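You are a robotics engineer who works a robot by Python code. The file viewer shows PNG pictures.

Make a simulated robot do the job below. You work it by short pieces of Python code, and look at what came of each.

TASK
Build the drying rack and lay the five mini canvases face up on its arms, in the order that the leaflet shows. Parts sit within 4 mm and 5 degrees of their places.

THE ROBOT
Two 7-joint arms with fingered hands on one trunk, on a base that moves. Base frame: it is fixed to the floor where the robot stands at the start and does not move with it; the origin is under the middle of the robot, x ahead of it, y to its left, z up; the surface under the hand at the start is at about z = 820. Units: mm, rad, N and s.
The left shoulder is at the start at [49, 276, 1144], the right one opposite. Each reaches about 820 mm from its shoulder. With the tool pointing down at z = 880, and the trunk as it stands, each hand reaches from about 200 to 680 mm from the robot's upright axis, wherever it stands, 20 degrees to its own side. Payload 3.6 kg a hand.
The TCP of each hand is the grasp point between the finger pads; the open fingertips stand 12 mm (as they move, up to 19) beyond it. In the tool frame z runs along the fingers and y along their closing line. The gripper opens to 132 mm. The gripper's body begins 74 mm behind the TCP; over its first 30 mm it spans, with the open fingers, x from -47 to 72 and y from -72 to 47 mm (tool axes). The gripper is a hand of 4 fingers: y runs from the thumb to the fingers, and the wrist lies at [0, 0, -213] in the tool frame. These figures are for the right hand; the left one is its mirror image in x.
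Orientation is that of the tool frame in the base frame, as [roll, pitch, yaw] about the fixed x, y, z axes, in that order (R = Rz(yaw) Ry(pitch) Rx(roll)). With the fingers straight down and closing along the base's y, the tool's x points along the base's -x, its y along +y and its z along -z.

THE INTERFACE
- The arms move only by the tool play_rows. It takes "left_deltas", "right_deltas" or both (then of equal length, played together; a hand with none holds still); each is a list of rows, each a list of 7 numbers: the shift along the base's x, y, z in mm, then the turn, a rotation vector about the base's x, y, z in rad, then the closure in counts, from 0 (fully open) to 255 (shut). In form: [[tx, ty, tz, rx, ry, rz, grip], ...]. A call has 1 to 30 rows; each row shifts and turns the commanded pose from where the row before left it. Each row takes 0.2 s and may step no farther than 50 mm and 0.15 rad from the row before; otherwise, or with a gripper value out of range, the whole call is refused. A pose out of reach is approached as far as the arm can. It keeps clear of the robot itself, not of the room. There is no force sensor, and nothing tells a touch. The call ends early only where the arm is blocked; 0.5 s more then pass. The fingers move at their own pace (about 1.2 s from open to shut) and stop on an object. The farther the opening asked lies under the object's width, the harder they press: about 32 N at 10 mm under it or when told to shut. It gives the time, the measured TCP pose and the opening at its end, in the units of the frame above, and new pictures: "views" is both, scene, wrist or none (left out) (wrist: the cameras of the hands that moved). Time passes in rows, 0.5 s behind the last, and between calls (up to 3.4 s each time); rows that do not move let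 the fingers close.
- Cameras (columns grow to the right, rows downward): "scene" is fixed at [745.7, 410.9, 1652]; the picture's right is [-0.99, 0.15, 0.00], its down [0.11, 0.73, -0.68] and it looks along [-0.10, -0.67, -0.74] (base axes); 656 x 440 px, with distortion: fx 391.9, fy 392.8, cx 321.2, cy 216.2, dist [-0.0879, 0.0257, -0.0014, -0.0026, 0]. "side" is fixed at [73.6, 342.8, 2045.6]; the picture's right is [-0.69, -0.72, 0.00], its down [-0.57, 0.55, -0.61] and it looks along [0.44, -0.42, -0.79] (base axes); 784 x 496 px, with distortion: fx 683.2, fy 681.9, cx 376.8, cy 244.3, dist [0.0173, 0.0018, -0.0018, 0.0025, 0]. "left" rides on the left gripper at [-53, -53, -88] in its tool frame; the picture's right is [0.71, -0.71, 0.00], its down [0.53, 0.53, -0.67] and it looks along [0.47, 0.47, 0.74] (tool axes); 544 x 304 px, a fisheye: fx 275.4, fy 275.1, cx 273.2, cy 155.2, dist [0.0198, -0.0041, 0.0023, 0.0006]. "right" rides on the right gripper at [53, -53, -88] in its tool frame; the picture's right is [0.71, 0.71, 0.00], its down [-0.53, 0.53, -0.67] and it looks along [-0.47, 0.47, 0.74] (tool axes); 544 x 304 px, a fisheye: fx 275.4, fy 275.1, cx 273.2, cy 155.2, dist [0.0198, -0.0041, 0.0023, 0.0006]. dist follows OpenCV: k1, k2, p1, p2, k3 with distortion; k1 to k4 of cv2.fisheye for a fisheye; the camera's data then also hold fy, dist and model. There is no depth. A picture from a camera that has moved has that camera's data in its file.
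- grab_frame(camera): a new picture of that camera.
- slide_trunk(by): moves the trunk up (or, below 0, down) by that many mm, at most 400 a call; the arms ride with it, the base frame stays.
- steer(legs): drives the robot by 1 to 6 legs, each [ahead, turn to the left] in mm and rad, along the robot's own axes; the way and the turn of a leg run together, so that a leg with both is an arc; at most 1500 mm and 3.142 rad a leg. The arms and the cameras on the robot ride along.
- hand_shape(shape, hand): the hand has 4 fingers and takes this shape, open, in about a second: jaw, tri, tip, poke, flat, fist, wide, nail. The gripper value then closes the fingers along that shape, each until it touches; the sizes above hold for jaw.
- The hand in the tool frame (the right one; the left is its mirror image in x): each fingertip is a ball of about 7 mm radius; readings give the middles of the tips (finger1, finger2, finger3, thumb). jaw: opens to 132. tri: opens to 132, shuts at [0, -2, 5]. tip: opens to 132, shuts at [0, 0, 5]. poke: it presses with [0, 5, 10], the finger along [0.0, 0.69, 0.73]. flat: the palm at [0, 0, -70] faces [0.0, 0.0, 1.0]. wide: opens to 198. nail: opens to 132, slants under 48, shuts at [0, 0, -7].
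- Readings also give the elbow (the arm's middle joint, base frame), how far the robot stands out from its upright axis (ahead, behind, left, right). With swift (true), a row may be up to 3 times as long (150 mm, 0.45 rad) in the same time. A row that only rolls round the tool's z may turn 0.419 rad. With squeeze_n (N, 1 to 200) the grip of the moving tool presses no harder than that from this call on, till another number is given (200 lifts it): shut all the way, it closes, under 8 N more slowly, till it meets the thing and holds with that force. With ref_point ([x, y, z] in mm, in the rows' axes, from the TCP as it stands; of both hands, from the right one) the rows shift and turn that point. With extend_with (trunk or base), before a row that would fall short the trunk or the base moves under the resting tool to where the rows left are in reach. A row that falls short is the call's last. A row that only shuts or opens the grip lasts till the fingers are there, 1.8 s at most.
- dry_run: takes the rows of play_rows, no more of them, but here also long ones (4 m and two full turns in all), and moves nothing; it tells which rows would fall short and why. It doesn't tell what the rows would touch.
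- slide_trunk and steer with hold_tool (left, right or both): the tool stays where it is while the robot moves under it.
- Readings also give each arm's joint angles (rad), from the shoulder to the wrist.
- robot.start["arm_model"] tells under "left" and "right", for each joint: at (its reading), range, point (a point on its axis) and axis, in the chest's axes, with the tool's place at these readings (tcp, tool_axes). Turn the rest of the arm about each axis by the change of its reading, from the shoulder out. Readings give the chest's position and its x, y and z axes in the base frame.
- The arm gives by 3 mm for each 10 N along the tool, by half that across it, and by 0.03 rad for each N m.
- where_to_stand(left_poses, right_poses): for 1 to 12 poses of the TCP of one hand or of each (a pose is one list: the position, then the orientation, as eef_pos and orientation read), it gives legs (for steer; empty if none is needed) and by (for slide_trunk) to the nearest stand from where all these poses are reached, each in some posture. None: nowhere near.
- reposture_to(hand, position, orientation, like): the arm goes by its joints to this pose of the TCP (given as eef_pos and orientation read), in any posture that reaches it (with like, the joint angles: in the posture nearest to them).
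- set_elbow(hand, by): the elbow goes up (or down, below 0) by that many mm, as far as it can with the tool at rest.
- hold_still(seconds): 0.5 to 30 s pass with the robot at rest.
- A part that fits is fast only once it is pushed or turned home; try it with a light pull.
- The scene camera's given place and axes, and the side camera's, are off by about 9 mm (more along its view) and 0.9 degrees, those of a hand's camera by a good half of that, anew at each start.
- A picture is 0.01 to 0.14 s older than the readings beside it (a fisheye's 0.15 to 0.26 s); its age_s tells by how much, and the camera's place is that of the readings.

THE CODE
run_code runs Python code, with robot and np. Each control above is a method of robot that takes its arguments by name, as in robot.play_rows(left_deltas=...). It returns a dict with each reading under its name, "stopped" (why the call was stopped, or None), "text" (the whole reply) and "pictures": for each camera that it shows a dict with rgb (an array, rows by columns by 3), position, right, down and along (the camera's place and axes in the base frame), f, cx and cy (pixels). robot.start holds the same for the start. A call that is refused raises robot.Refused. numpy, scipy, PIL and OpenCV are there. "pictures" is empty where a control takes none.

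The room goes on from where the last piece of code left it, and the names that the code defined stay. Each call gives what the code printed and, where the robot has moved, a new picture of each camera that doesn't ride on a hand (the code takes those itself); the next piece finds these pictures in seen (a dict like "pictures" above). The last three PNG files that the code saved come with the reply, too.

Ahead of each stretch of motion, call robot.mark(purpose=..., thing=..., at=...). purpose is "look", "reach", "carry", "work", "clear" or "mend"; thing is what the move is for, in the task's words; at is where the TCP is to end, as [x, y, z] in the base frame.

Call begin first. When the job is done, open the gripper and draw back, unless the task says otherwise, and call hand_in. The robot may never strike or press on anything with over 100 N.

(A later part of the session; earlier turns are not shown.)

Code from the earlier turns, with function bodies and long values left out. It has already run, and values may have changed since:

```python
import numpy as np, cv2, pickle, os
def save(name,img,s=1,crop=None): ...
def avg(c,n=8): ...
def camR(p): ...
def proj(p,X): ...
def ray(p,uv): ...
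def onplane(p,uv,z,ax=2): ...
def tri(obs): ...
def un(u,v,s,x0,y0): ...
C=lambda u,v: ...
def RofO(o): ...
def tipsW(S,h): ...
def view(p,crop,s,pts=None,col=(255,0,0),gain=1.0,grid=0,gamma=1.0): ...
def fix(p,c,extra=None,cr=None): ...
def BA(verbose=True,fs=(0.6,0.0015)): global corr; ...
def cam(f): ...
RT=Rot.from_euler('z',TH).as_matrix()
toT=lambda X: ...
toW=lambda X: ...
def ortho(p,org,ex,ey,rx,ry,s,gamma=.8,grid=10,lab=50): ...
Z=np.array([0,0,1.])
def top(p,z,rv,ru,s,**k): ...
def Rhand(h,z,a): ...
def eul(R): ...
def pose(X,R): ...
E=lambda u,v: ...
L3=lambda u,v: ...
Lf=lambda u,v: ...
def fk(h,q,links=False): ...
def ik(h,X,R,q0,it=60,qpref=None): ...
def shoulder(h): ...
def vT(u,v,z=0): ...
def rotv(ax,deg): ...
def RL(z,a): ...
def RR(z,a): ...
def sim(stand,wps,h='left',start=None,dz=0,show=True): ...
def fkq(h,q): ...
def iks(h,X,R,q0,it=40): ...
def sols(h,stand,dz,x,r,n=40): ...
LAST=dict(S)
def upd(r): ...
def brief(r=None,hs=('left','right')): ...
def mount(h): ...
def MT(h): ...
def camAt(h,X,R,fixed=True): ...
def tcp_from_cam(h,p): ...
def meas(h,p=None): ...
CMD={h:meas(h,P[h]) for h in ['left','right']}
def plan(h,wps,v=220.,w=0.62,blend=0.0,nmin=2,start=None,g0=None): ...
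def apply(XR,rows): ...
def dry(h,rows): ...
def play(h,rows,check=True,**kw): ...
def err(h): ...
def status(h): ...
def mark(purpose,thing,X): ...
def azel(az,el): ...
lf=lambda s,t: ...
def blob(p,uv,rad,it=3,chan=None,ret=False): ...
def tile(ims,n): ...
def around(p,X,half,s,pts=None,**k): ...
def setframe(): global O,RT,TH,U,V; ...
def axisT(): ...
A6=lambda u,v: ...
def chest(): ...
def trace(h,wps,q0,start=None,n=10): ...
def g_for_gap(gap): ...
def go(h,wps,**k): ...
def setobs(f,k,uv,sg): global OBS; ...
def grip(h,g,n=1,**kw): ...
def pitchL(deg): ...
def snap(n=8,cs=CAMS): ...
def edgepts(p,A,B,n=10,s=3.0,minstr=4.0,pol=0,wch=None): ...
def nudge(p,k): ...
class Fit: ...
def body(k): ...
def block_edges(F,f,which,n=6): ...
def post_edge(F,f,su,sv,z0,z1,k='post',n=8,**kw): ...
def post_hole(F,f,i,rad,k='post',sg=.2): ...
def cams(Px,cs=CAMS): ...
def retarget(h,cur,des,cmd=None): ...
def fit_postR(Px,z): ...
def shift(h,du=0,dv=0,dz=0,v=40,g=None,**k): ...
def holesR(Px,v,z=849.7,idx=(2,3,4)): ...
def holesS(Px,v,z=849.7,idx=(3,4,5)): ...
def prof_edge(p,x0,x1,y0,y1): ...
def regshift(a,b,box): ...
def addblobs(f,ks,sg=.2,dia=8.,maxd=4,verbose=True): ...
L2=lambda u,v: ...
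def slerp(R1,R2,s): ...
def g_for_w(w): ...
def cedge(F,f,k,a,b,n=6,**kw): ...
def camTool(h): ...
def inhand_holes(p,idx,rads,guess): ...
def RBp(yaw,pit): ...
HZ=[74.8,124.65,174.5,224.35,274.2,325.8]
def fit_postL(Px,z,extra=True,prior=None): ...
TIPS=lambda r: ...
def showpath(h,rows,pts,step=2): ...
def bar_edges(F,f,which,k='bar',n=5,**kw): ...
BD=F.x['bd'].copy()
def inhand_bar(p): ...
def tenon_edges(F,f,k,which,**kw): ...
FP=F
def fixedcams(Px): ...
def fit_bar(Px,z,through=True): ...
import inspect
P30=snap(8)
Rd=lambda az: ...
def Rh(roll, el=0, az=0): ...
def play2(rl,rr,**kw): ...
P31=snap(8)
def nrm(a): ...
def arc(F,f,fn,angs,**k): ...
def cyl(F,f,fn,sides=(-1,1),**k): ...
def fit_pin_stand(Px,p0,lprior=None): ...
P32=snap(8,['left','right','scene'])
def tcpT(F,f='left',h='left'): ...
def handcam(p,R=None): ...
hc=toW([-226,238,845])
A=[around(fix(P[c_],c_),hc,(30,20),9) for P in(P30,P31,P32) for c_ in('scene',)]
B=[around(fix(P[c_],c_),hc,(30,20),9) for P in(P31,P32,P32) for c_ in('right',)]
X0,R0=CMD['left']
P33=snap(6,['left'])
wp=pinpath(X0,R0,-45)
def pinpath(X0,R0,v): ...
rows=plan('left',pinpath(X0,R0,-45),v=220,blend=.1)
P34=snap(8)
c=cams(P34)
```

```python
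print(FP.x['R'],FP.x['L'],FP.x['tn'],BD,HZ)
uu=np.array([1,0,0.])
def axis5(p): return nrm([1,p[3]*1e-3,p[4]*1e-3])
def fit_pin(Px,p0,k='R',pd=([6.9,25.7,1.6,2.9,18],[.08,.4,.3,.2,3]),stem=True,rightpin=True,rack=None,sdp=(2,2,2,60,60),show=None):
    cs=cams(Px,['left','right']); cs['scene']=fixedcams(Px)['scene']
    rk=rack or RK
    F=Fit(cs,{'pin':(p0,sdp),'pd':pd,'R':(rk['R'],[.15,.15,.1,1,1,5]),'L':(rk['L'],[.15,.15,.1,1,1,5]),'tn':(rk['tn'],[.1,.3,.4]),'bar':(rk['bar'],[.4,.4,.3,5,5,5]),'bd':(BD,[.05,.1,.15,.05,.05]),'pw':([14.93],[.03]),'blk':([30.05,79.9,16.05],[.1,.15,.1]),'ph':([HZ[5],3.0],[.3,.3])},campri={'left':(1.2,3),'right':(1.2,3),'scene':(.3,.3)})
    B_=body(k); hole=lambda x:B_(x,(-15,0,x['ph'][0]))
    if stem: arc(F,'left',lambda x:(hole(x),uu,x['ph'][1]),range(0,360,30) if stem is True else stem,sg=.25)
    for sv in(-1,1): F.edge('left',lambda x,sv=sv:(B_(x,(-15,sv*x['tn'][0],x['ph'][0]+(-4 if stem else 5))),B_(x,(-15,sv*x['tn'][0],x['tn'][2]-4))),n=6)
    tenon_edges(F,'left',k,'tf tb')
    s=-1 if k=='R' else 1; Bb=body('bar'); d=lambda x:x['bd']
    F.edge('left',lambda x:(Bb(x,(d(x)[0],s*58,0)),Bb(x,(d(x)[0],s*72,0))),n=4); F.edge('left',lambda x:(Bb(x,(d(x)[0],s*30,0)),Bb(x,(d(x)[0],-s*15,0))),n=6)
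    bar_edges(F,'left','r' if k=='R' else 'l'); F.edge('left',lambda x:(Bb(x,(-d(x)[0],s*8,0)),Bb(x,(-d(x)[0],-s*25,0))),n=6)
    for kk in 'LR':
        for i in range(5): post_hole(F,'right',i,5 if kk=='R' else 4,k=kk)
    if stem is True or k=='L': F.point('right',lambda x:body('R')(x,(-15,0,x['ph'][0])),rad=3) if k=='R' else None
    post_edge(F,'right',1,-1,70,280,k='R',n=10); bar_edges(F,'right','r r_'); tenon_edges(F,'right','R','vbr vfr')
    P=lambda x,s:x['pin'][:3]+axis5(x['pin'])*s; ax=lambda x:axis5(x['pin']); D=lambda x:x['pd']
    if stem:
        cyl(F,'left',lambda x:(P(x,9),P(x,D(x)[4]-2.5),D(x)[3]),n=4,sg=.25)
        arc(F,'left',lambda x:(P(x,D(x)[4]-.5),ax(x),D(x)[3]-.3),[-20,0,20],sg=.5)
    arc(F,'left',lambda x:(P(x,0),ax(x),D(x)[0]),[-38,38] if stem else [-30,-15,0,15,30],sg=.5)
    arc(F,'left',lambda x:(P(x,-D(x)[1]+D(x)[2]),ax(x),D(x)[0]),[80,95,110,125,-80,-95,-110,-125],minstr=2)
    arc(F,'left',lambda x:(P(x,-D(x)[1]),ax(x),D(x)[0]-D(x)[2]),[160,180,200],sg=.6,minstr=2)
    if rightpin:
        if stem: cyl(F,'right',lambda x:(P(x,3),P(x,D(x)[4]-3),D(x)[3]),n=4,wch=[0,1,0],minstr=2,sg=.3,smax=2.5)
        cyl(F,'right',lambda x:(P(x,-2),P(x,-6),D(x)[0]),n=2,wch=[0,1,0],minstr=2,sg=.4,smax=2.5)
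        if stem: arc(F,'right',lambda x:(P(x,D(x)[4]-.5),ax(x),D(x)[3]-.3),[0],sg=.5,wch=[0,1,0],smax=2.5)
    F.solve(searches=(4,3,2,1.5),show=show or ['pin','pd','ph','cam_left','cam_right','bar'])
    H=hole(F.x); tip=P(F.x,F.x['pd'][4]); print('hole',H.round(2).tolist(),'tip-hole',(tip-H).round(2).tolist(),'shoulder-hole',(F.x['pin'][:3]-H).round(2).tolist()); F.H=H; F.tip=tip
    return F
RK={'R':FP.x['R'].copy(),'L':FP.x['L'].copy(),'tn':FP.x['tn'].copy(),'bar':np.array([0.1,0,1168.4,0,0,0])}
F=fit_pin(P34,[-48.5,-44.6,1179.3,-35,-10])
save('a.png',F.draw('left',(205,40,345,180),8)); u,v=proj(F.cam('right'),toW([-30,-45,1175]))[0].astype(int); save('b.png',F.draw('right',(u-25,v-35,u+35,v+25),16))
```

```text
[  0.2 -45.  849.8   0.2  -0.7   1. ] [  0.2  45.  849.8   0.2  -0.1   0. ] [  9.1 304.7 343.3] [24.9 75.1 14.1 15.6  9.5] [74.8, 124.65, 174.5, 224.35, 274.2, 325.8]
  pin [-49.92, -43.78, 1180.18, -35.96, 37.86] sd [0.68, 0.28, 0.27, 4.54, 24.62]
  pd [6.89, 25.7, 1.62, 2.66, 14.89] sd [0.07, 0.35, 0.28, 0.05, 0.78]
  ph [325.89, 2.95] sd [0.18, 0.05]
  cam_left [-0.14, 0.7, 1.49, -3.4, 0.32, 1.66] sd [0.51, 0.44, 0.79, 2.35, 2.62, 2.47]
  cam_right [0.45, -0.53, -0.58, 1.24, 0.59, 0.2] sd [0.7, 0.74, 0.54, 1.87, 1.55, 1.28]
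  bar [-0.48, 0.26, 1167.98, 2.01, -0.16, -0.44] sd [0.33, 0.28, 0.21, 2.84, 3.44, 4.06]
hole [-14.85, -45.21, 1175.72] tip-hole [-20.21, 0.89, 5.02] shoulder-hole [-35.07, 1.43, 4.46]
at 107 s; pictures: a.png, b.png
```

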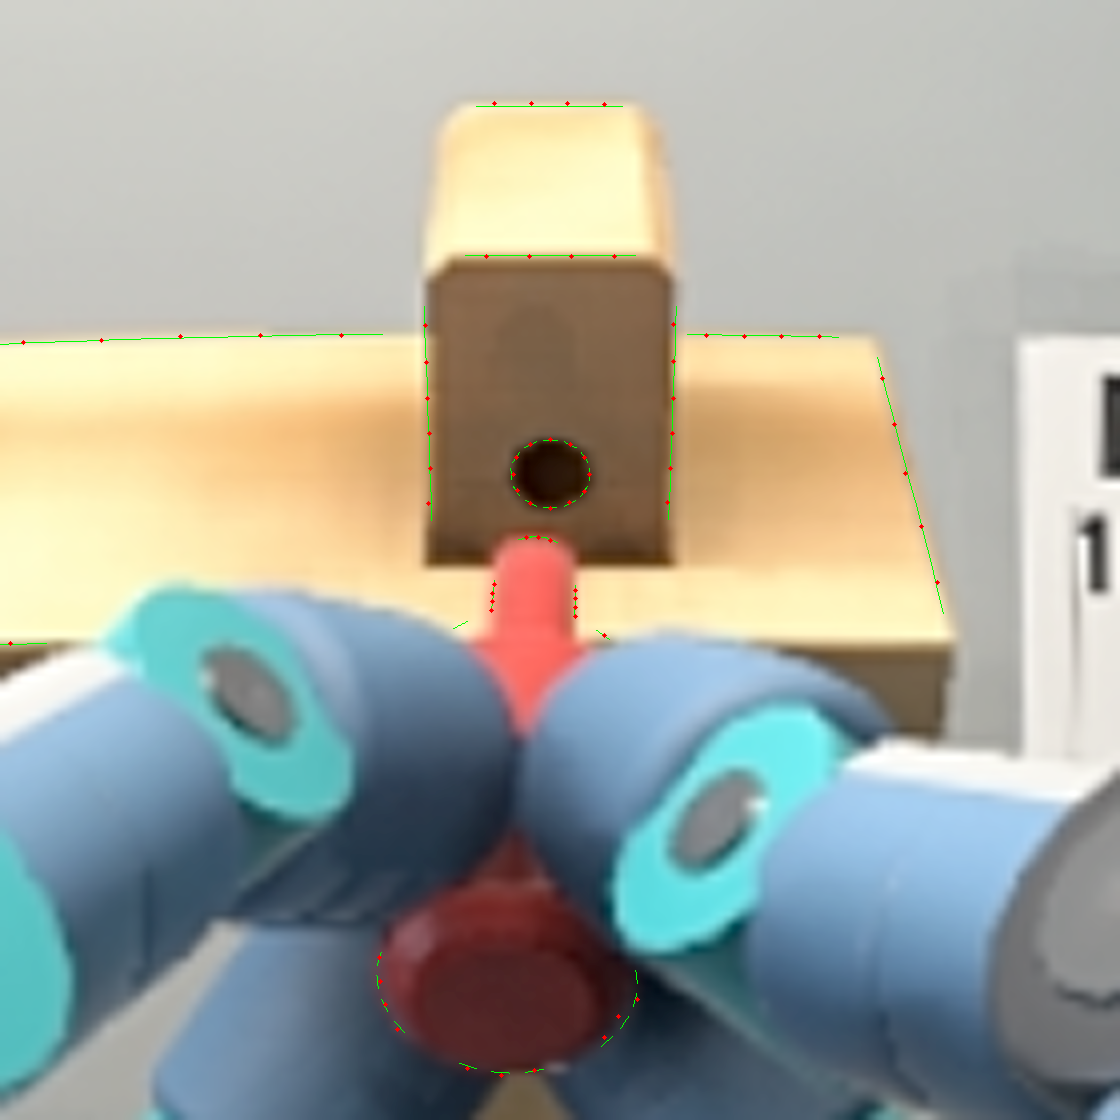

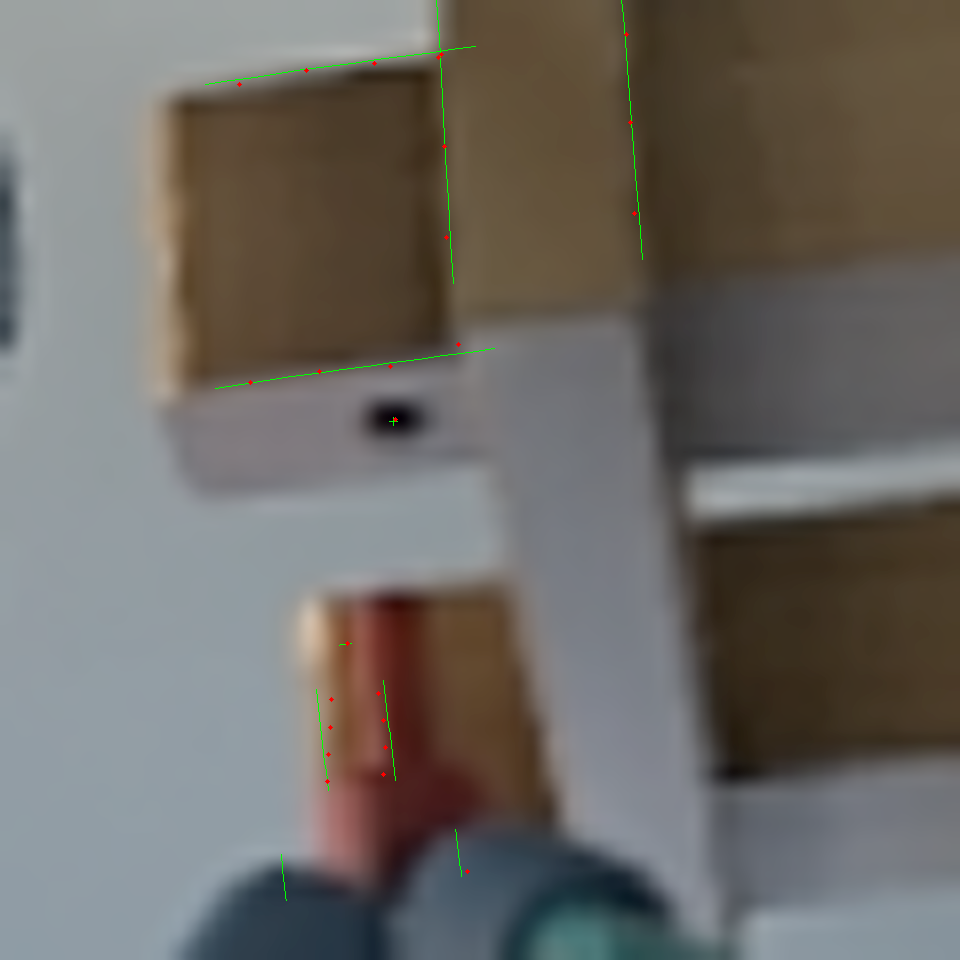

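```python
_edgepts=edgepts
def edgepts(p,A,B,n=10,s=3.0,img=None,**k):
    if img is not None: p=dict(p); p['rgb']=img
    return _edgepts(p,A,B,n,s,**k)
def redimg(p):
    im=p['rgb'].astype(np.float32); r=(im[...,0]-im[...,1]-.6*np.maximum(im[...,1]-im[...,2],0)); return np.repeat(np.clip(100+3*r,0,255)[...,None],3,2)
src=inspect.getsource(fit_pin).replace("wch=[0,1,0],minstr=2","img=ri,minstr=3").replace("sg=.5,wch=[0,1,0],smax=2.5","sg=.5,img=ri,smax=2.5").replace("rk=rack or RK","rk=rack or RK; ri=redimg(Px['right'])").replace("P(x,-2),P(x,-6)","P(x,0),P(x,-3.5)")
exec(src); FITPIN_SRC=src
F=fit_pin(P34,[-47.5,-43.9,1177.8,-35,-40],pd=([6.9,25.7,1.6,2.7,19],[.08,.4,.3,.2,3]))
crop=(u-25,v-35,u+35,v+25); q=dict(P34['right']); q['rgb']=redimg(q).astype(np.uint8)
save('a.png',F.draw('left',(205,40,345,180),7)); save('b.png',tile([F.draw('right',crop,14),view(q,crop,14)],2))
cs_=fixedcams(P34)['scene']; save('c.png',around(cs_,toW([-40,-45,1175]),(22,16),24,[toW(F.tip),toW(F.x['pin'][:3]),toW(F.H)],col=(0,255,0)))
```

```text
pin [-48.0, -43.69, 1177.94, -37.46, 28.75] sd [0.65, 0.28, 0.25, 3.93, 19.35]
  pd [6.92, 25.65, 1.65, 2.75, 16.58] sd [0.06, 0.36, 0.28, 0.05, 0.75]
  ph [325.91, 2.94] sd [0.18, 0.05]
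  cam_left [-0.13, 0.7, 1.62, -3.16, 0.3, 1.61] sd [0.51, 0.44, 0.79, 2.35, 2.62, 2.47]
  cam_right [0.44, -0.49, -0.57, 1.3, 0.65, 0.16] sd [0.7, 0.74, 0.54, 1.87, 1.55, 1.28]
  bar [-0.47, 0.28, 1167.98, 1.96, -0.1, -0.55] sd [0.33, 0.28, 0.21, 2.84, 3.44, 4.06]
hole [-14.87, -45.21, 1175.74] tip-hole [-16.57, 0.89, 2.68] shoulder-hole [-33.13, 1.52, 2.2]
at 107 s; pictures: a.png, b.png, c.png
```

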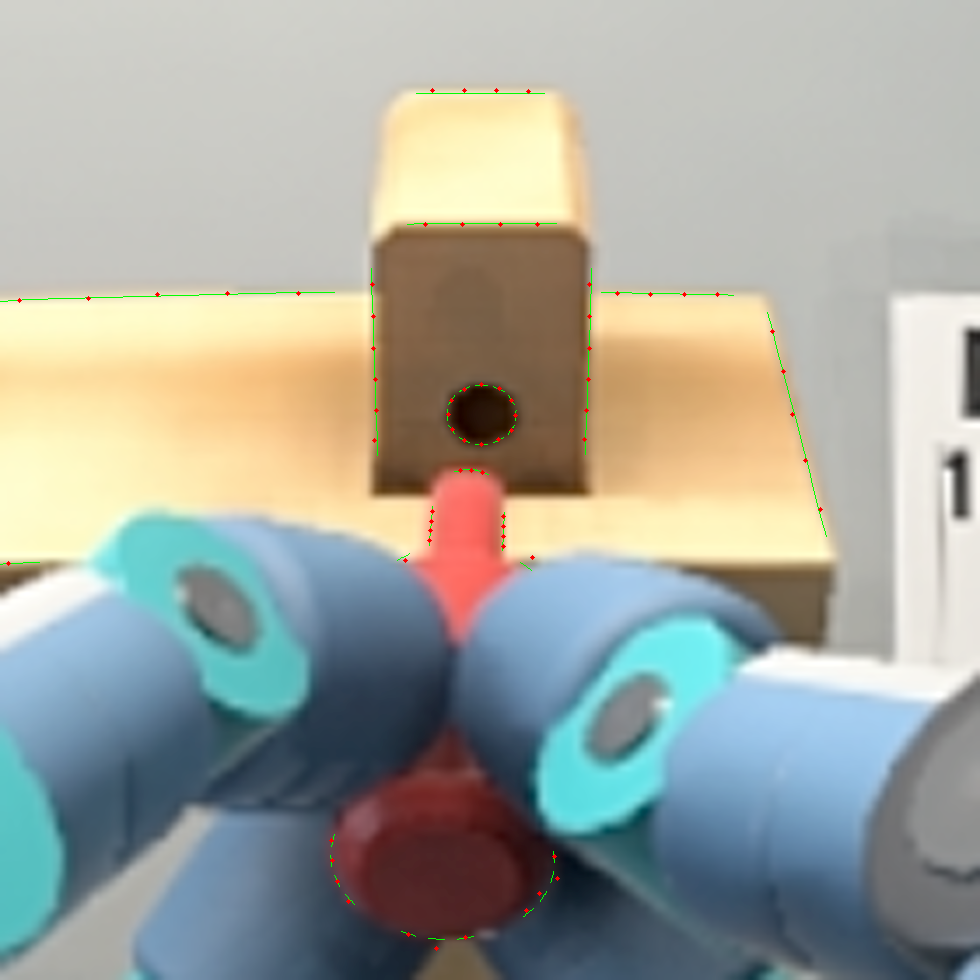

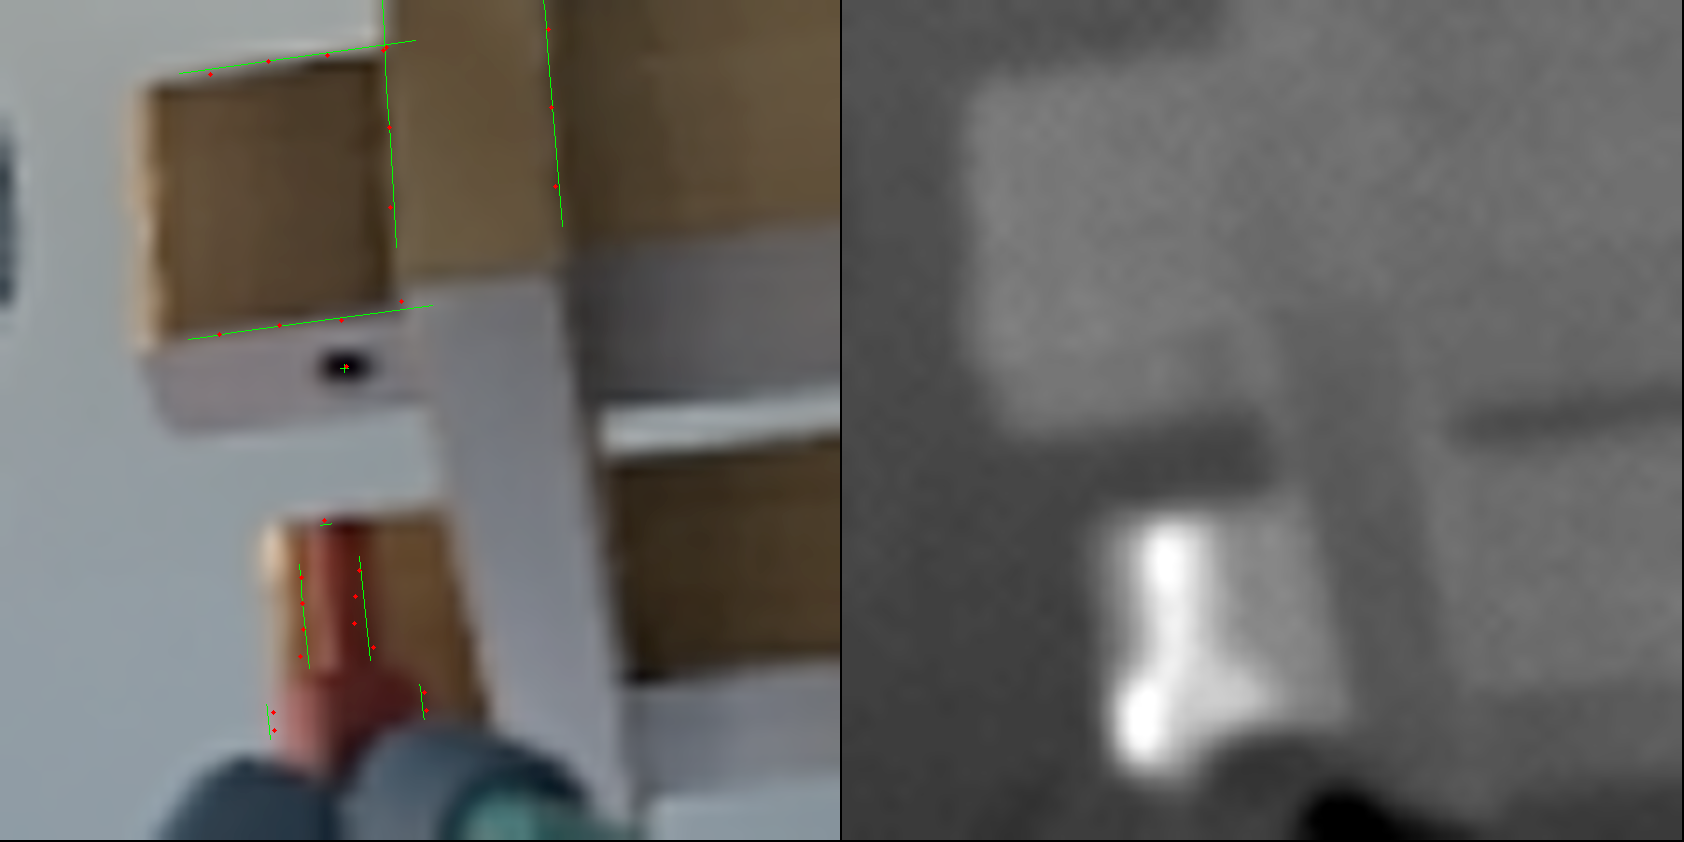

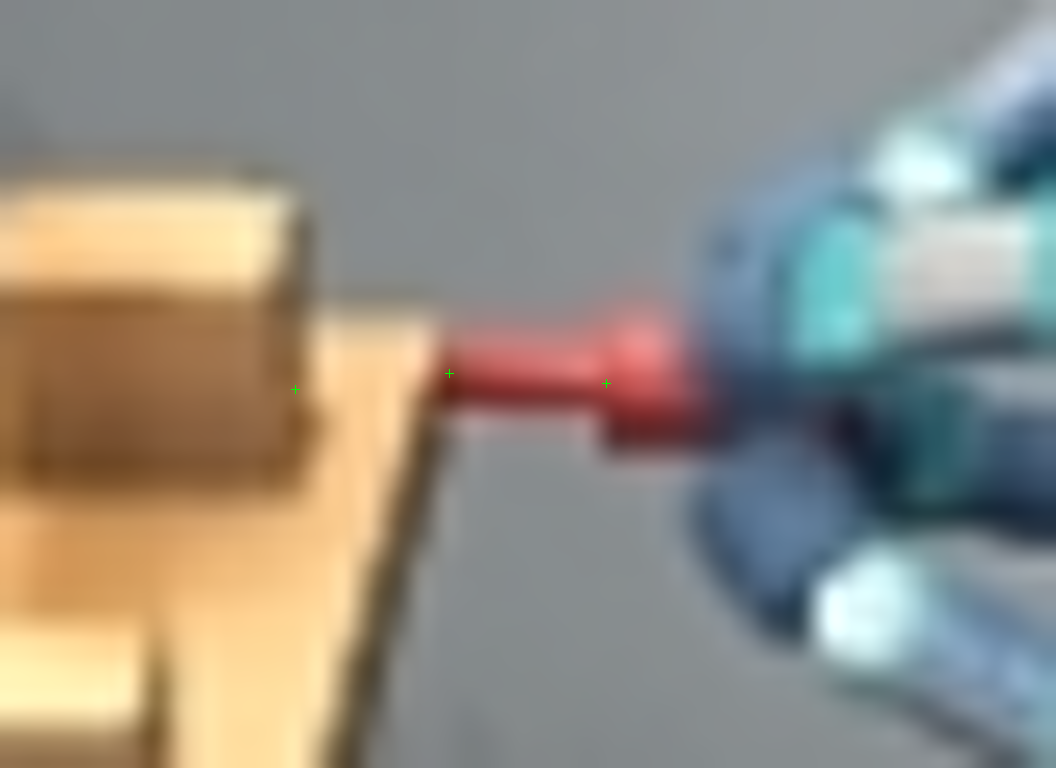

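```python
I=P34['right']['rgb'].astype(np.float32); Bg=P31['right']['rgb'].astype(np.float32)
print('shift',regshift(P31['right'],P34['right'],(u+15,v-35,u+90,v+5)) if 0 else '')
np.set_printoptions(linewidth=200)
for y in range(v+1,v+17,2):
    print(y,'I ',[tuple(int(a) for a in I[y,x]) for x in range(u-6,u+7)])
    print(y,'Bg',[tuple(int(a) for a in Bg[y,x]) for x in range(u-6,u+7)])
print(u,v)
gb=lambda im:np.repeat(np.clip(60+4*(im[...,1]-im[...,2]),0,255)[...,None],3,2).astype(np.uint8)
save('b.png',tile([view({'rgb':gb(I)},crop,9),view({'rgb':gb(Bg)},crop,9),view({'rgb':np.clip(128+2*(I-Bg),0,255).astype(np.uint8)},crop,9)],3))
```

```text
shift 
56 I  [(133, 136, 137), (135, 135, 135), (139, 137, 138), (141, 135, 137), (129, 121, 124), (114, 106, 109), (111, 103, 104), (113, 106, 103), (108, 101, 95), (103, 95, 88), (99, 89, 81), (92, 81, 71), (96, 85, 77)]
56 Bg [(127, 128, 125), (129, 128, 123), (132, 130, 126), (124, 121, 118), (117, 114, 110), (114, 109, 104), (107, 101, 95), (99, 92, 84), (96, 87, 77), (92, 80, 69), (91, 76, 64), (86, 69, 55), (90, 74, 60)]
58 I  [(191, 171, 151), (135, 104, 80), (101, 62, 43), (117, 68, 58), (86, 37, 31), (60, 17, 12), (53, 16, 9), (62, 32, 19), (79, 53, 34), (77, 52, 31), (77, 53, 31), (76, 51, 31), (74, 53, 36)]
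58 Bg [(200, 179, 154), (137, 109, 80), (88, 62, 35), (80, 55, 33), (80, 56, 35), (80, 58, 36), (80, 57, 36), (78, 55, 34), (78, 55, 33), (81, 57, 34), (82, 57, 34), (79, 54, 31), (78, 56, 35)]
60 I  [(185, 160, 136), (150, 112, 82), (105, 55, 30), (126, 67, 52), (97, 38, 30), (72, 22, 15), (60, 19, 11), (66, 32, 19), (75, 47, 28), (76, 50, 29), (75, 50, 28), (75, 50, 28), (74, 51, 31)]
60 Bg [(175, 152, 128), (136, 106, 75), (86, 57, 28), (80, 53, 28), (80, 55, 31), (80, 55, 32), (79, 54, 32), (79, 55, 32), (79, 55, 31), (79, 55, 31), (80, 55, 31), (78, 53, 30), (77, 53, 32)]
62 I  [(147, 128, 111), (133, 100, 73), (108, 63, 38), (126, 73, 55), (98, 44, 34), (69, 22, 16), (58, 19, 13), (62, 29, 19), (72, 43, 28), (77, 52, 32), (77, 53, 31), (75, 51, 29), (72, 48, 29)]
62 Bg [(141, 125, 109), (132, 106, 80), (91, 62, 35), (86, 59, 34), (86, 61, 36), (85, 60, 36), (84, 60, 36), (82, 58, 34), (81, 56, 33), (80, 55, 33), (80, 55, 32), (78, 54, 32), (74, 51, 30)]
64 I  [(149, 135, 121), (136, 107, 83), (106, 65, 39), (112, 62, 44), (107, 54, 44), (68, 21, 16), (55, 17, 12), (55, 24, 16), (66, 39, 26), (72, 48, 30), (72, 48, 28), (71, 47, 27), (67, 44, 25)]
64 Bg [(145, 132, 117), (134, 110, 85), (87, 59, 32), (84, 57, 31), (85, 58, 34), (84, 58, 34), (82, 56, 33), (80, 55, 32), (78, 53, 31), (77, 52, 30), (74, 50, 29), (73, 50, 29), (70, 48, 27)]
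66 I  [(147, 135, 122), (126, 98, 76), (101, 61, 38), (111, 62, 44), (116, 65, 55), (71, 25, 20), (54, 15, 12), (52, 19, 13), (65, 36, 26), (71, 44, 30), (71, 45, 28), (70, 46, 27), (67, 44, 25)]
66 Bg [(142, 129, 117), (129, 105, 82), (97, 68, 42), (84, 55, 31), (82, 54, 31), (80, 53, 30), (79, 53, 31), (78, 52, 30), (77, 52, 30), (75, 51, 29), (74, 50, 29), (72, 49, 29), (69, 47, 27)]
68 I  [(147, 131, 125), (132, 96, 83), (112, 63, 49), (93, 42, 33), (73, 25, 21), (61, 19, 16), (57, 19, 17), (55, 19, 17), (52, 18, 15), (55, 21, 16), (61, 31, 22), (68, 41, 28), (69, 45, 29)]
68 Bg [(142, 131, 120), (130, 106, 84), (101, 73, 47), (82, 54, 29), (82, 55, 31), (81, 54, 32), (79, 52, 30), (78, 52, 30), (77, 52, 30), (76, 52, 30), (74, 50, 29), (72, 49, 28), (70, 48, 28)]
70 I  [(153, 130, 131), (150, 102, 100), (137, 79, 75), (109, 56, 52), (76, 33, 31), (57, 21, 19), (54, 19, 18), (50, 16, 16), (48, 15, 16), (47, 16, 16), (49, 22, 21), (56, 33, 29), (59, 40, 33)]
70 Bg [(142, 133, 123), (161, 137, 114), (120, 91, 62), (85, 56, 30), (81, 54, 30), (79, 54, 31), (76, 51, 30), (74, 50, 30), (74, 51, 30), (73, 50, 30), (70, 48, 29), (69, 47, 29), (65, 45, 28)]
193 55
at 107 s; pictures: b.png
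```

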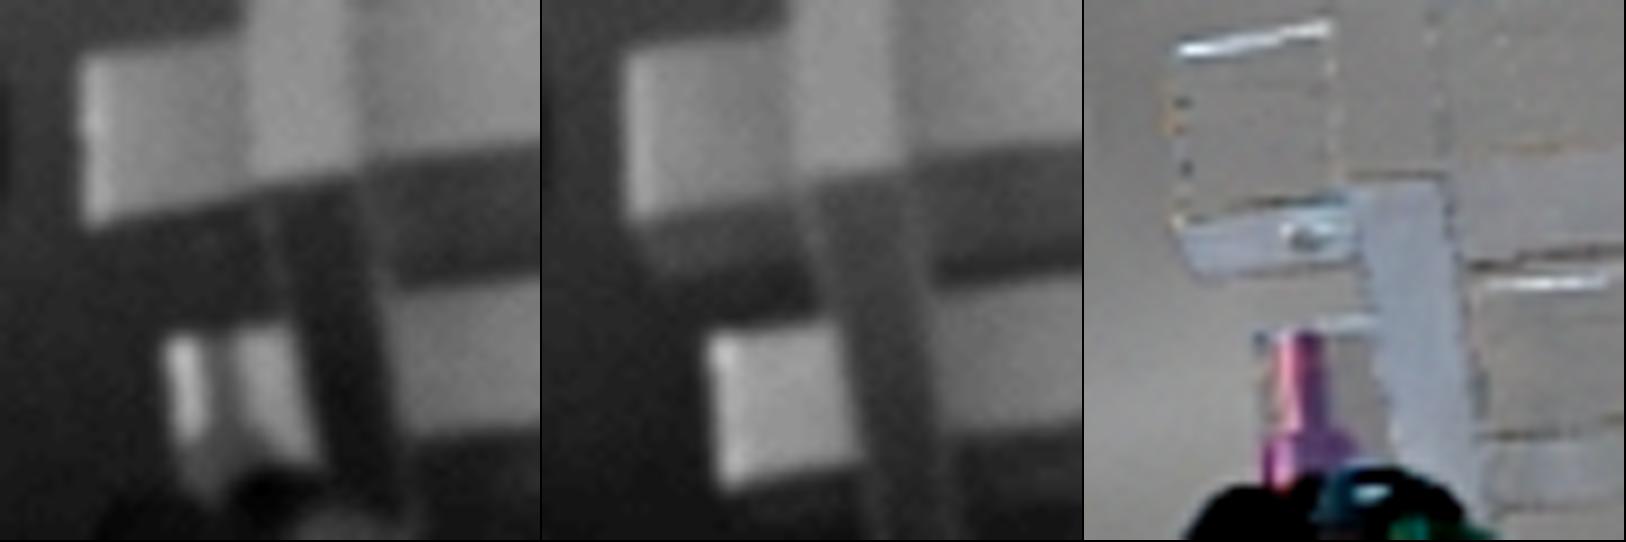

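```python
def gbimg(p):
    im=p['rgb'].astype(np.float32); return np.repeat(np.clip(60+4*(im[...,1]-im[...,2]),0,255)[...,None],3,2)
src=FITPIN_SRC.replace("ri=redimg(Px['right'])","ri=gbimg(Px['right']); r2=redimg(Px['right'])").replace("sg=.5,img=ri,smax=2.5","sg=.7,img=r2,smax=2.5")
exec(src); FITPIN_SRC2=src
F=fit_pin(P34,[-47.,-43.9,1177.0,-35,-20],pd=([6.9,25.7,1.6,2.75,18],[.08,.4,.3,.1,2]))
save('b.png',tile([F.draw('right',crop,14),F.draw('left',(245,85,305,145),14)],2)); print('tcp',tcpT(F)[0])
```

```text
pin [-47.85, -43.64, 1177.3, -35.98, -7.2] sd [0.62, 0.28, 0.25, 3.8, 17.18]
  pd [6.91, 25.78, 1.55, 2.79, 18.03] sd [0.06, 0.35, 0.28, 0.04, 0.74]
  ph [325.87, 2.94] sd [0.18, 0.05]
  cam_left [-0.16, 0.76, 1.65, -2.99, 0.46, 1.71] sd [0.51, 0.44, 0.78, 2.35, 2.62, 2.47]
  cam_right [0.41, -0.52, -0.65, 1.19, 0.62, 0.31] sd [0.7, 0.74, 0.54, 1.87, 1.55, 1.28]
  bar [-0.51, 0.29, 1167.98, 1.78, 0.01, -0.72] sd [0.33, 0.28, 0.21, 2.83, 3.43, 4.06]
hole [-14.84, -45.21, 1175.69] tip-hole [-14.99, 0.92, 1.48] shoulder-hole [-33.01, 1.57, 1.61]
tcp [ -69.9  -43.9 1178.3]
at 107 s; pictures: b.png
```

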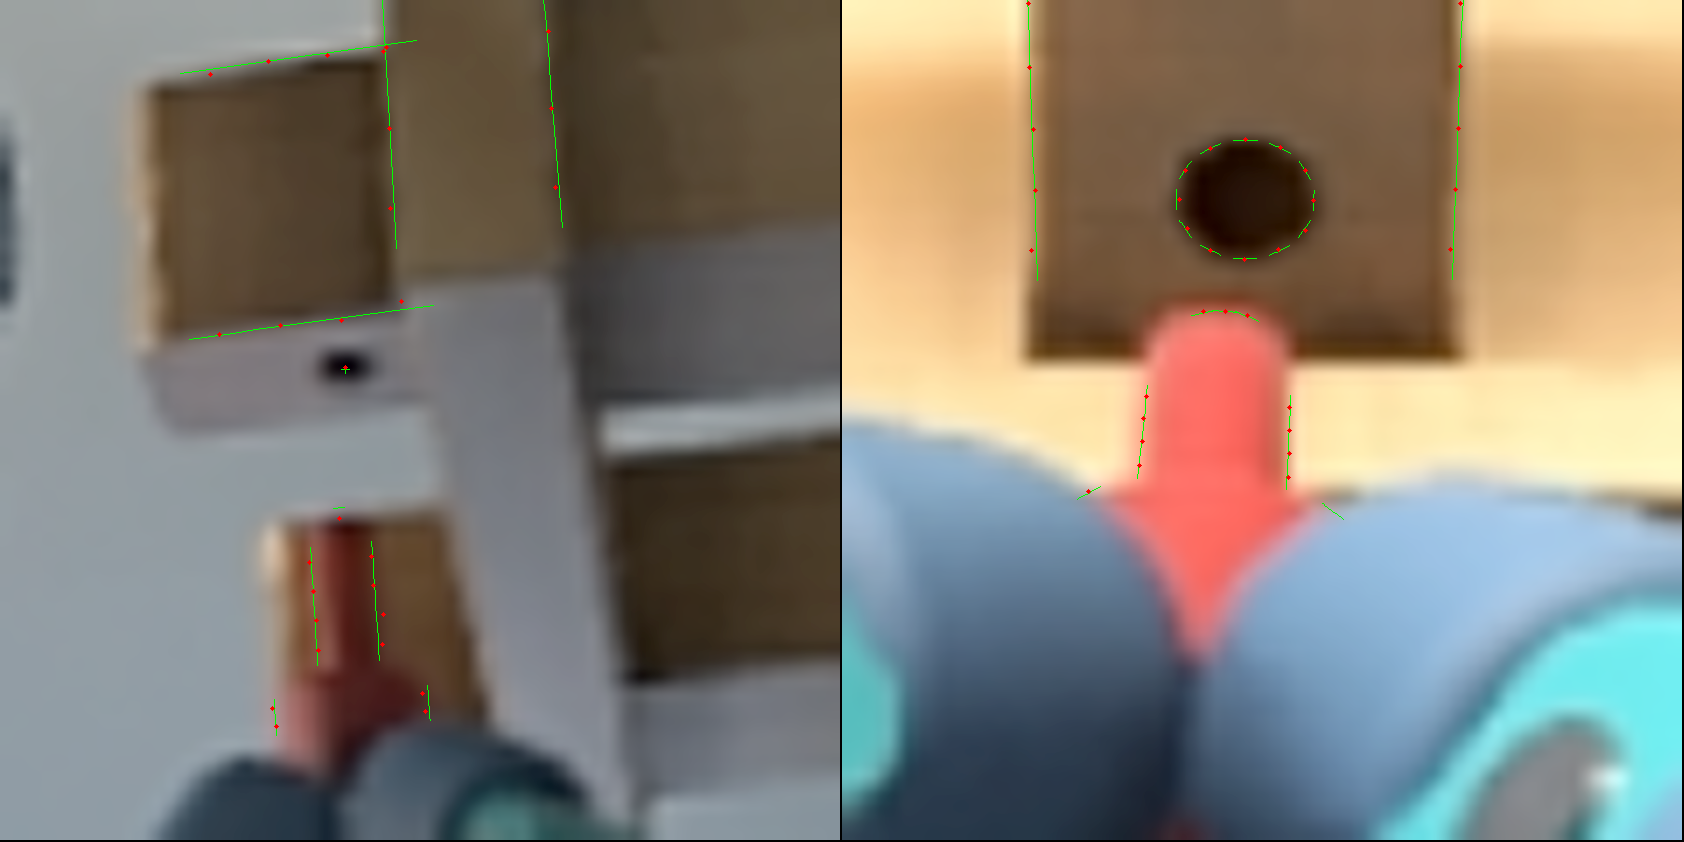

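```python
PD=F.x['pd'].copy(); RK['bar']=F.x['bar'].copy()
def pin6(F): return np.r_[F.tip,0,-F.x['pin'][4],F.x['pin'][3]]
X,R=retarget('left',pin6(F),np.r_[F.H+[-2.5,0,0],0,0,0])
go('left',[(X,R,255)],v=30); status('left')
P35=snap(8)
pdp=(PD,[.05,.2,.2,.04,.3])
F=fit_pin(P35,[-35.4,-45.2,1175.7,0,0],pd=pdp,stem=[-120,-90,-60,-30,0,30,60,90,120][2:-2],sdp=(1.5,1.5,1.5,8,12))
save('b.png',tile([F.draw('right',crop,14),F.draw('left',(245,85,305,145),14)],2)); print('tcp',tcpT(F)[0])
```

```text
t=108.1 left cmd [ -58.5  -47.4 1176.2] meas-cmd [1.8 0.9 0.7] mrad [ 3.9  4.6 -1.5] w 8.9 q [1.93, 0.4, -2.22, 1.66, -2.3, 1.85, 1.72] elbow [-215.  132. 1394.]
  pin [-37.46, -44.38, 1176.5, 11.89, -15.39] sd [0.48, 0.27, 0.25, 3.43, 8.62]
  pd [6.92, 25.79, 1.54, 2.83, 17.7] sd [0.04, 0.19, 0.19, 0.03, 0.27]
  ph [325.84, 2.92] sd [0.23, 0.16]
  cam_left [-1.03, 1.58, 0.37, -2.56, 1.01, 1.04] sd [0.47, 0.42, 0.71, 2.35, 2.58, 2.42]
  cam_right [0.46, -0.45, -0.01, 0.53, -0.41, -0.25] sd [0.7, 0.74, 0.55, 1.87, 1.54, 1.3]
  bar [-0.71, 0.51, 1167.87, 3.42, -1.51, -0.1] sd [0.34, 0.28, 0.22, 2.89, 3.48, 4.08]
hole [-14.88, -45.32, 1175.65] tip-hole [-4.89, 1.15, 0.58] shoulder-hole [-22.58, 0.94, 0.85]
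tcp [ -57.4  -45.4 1175.3]
at 108 s; pictures: scene, side, b.png
```

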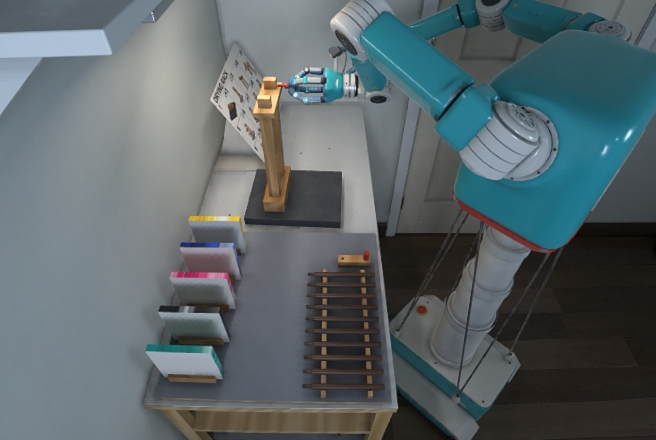

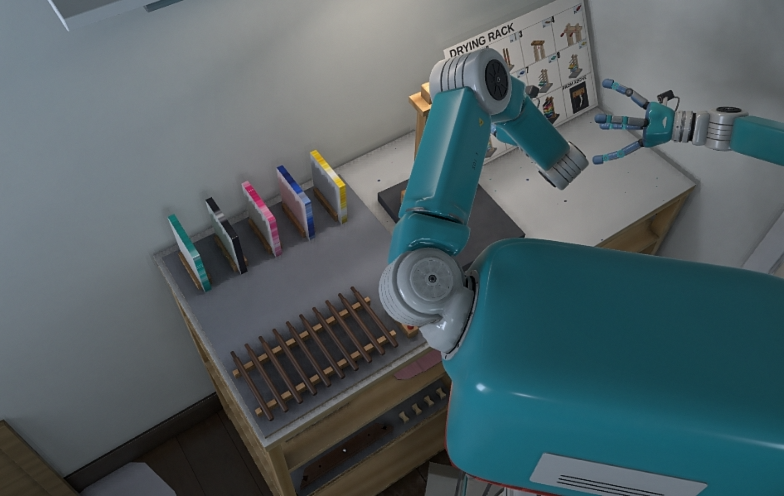

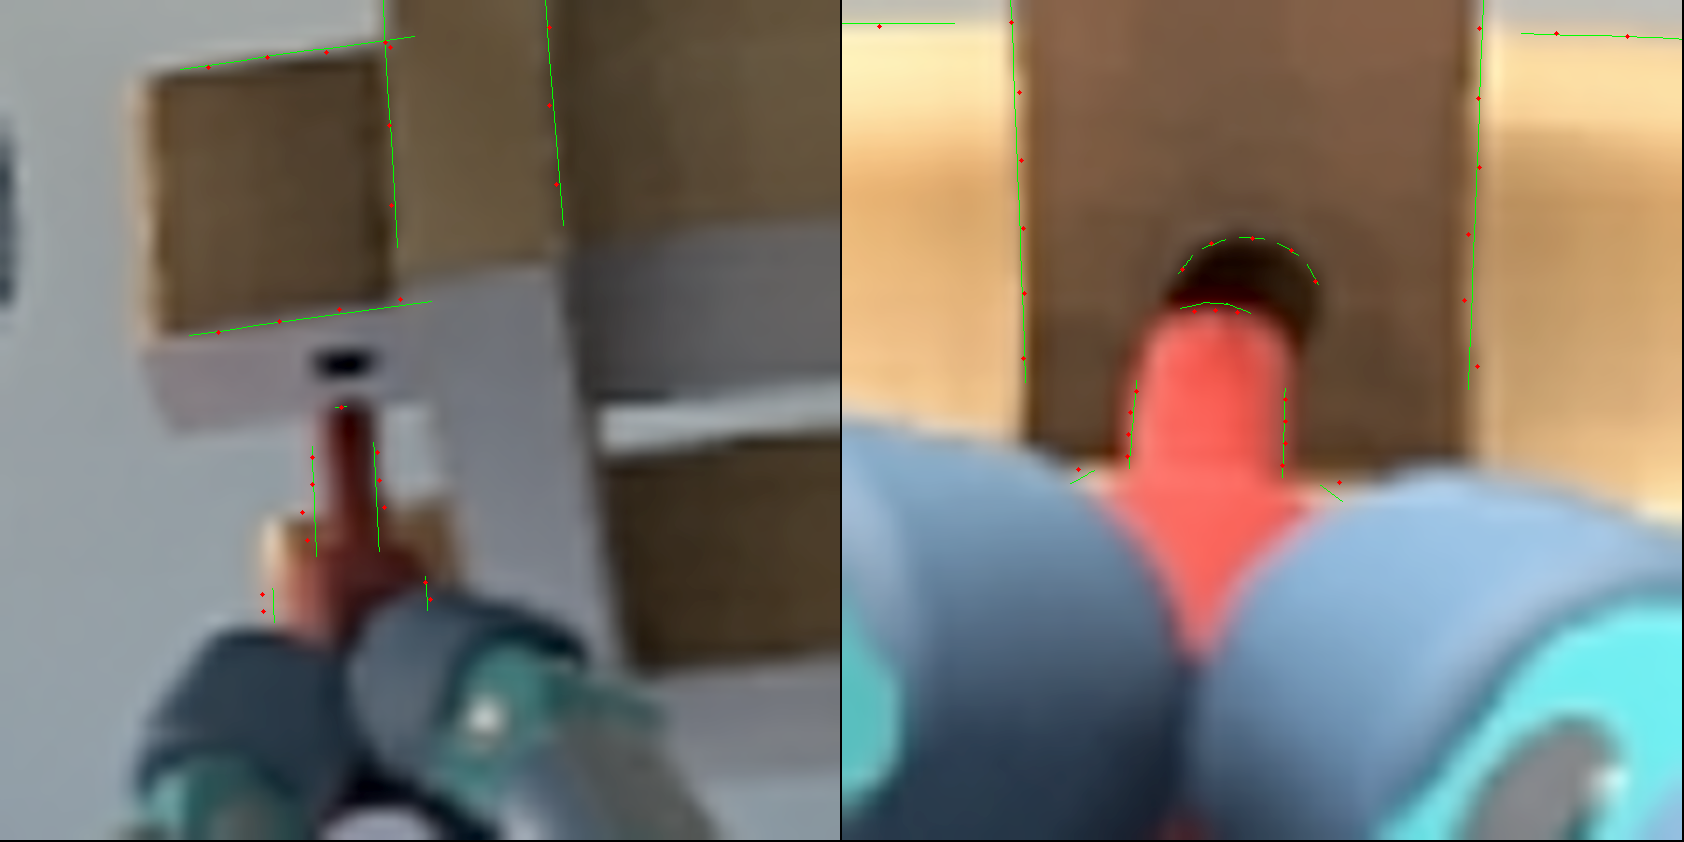

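```python
src=FITPIN_SRC2.replace("ri=gbimg(Px['right']); r2=redimg(Px['right'])","ri=gbimg(Px['right']) if rightpin=='gb' else None; r2=None").replace("P(x,3),P(x,D(x)[4]-3)","P(x,3 if rightpin=='gb' else 7),P(x,D(x)[4]-3)")
exec(src); FITPIN_SRC3=src
F=fit_pin(P35,[-36.4,-44.4,1175.7,8,0],pd=pdp,stem=[-60,-30,0,30,60],sdp=(1.5,1.5,1.5,8,12))
save('b.png',tile([F.draw('right',crop,14),F.draw('left',(245,85,305,145),14)],2)); print('tcp',tcpT(F)[0])
```

```text
pin [-35.95, -44.28, 1175.26, 10.2, -5.91] sd [0.5, 0.27, 0.26, 3.57, 8.78]
  pd [6.91, 25.79, 1.54, 2.82, 17.82] sd [0.05, 0.19, 0.19, 0.03, 0.27]
  ph [325.83, 2.91] sd [0.23, 0.16]
  cam_left [-0.91, 1.63, 0.61, -2.14, 0.35, 0.38] sd [0.47, 0.42, 0.73, 2.36, 2.59, 2.42]
  cam_right [0.47, -0.32, -0.16, 0.61, -0.45, -0.33] sd [0.7, 0.74, 0.55, 1.87, 1.54, 1.31]
  bar [-0.77, 0.58, 1167.87, 2.8, -1.19, -0.2] sd [0.34, 0.28, 0.22, 2.9, 3.49, 4.09]
hole [-14.91, -45.33, 1175.64] tip-hole [-3.22, 1.23, -0.48] shoulder-hole [-21.04, 1.04, -0.38]
tcp [ -57.2  -45.4 1175.1]
at 108 s; pictures: b.png
```

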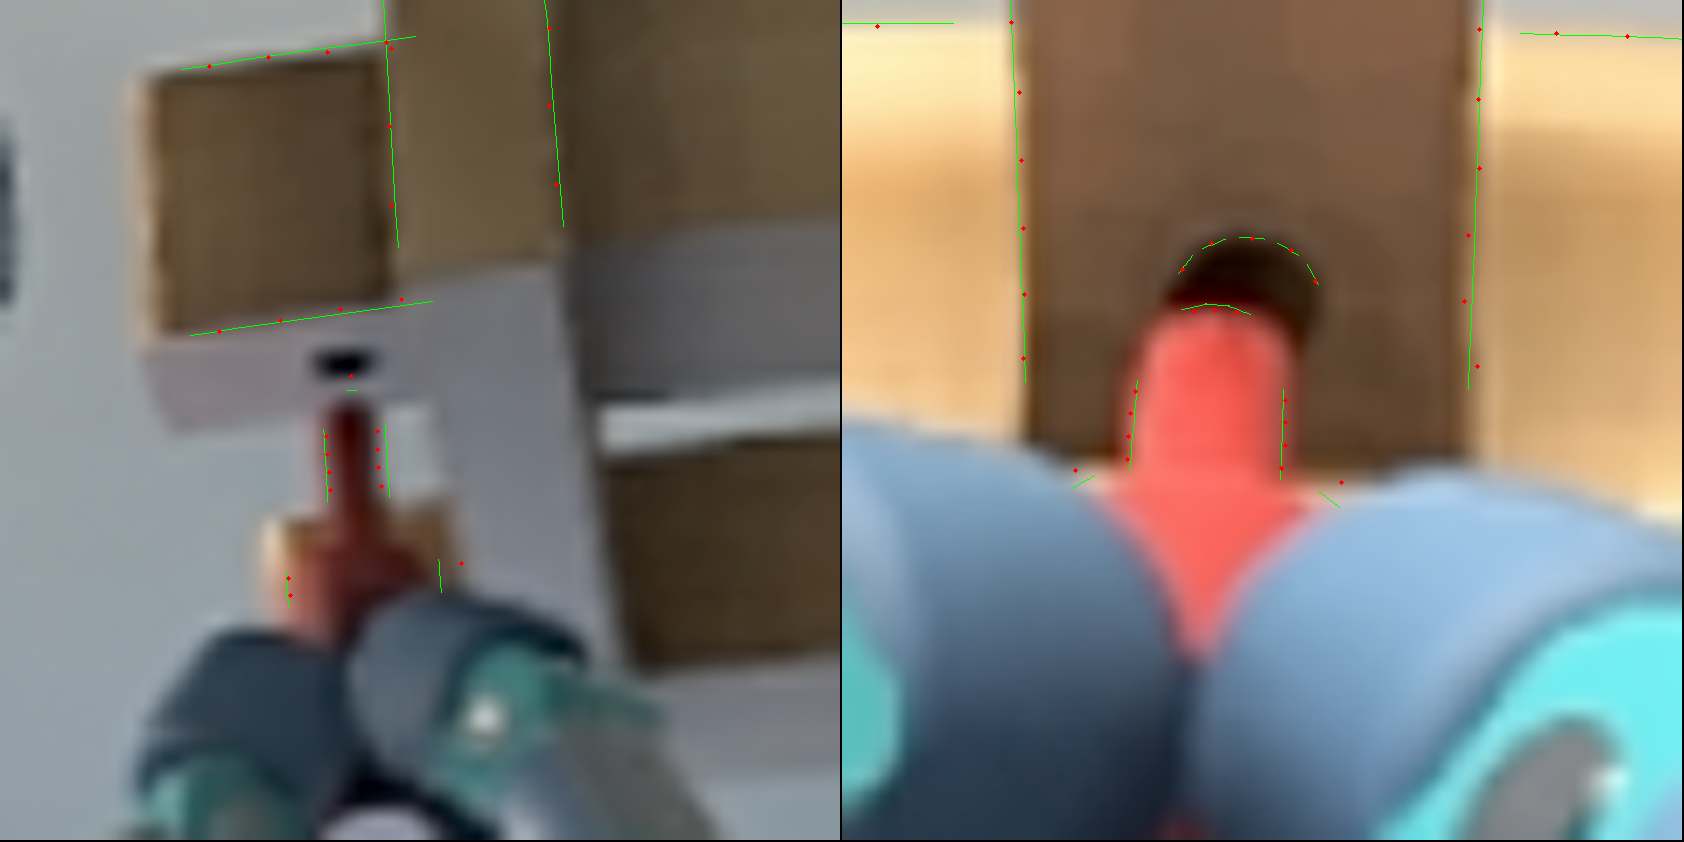

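```python
X,R=CMD['left']
go('left',[(X+vT(1.2,-1.2,.1),R,255,8),(X+vT(8.5,-1.2,.1),R,255,14)]); status('left')
P36=snap(8)
def pinviews(Px,name='b.png'):
    save(name,tile([view(Px['right'],crop,14,gamma=.8),view(Px['left'],(235,70,315,150),10,gamma=.8)],2))
pinviews(P36)
```

```text
t=109.5 left cmd [ -50.   -48.6 1176.3] meas-cmd [1.5 1.4 1.4] mrad [ 4.5  4.6 -1. ] w 8.9 q [1.92, 0.4, -2.22, 1.64, -2.31, 1.83, 1.71] elbow [-217.   131.2 1391.9]
at 110 s; pictures: scene, side, b.png
```

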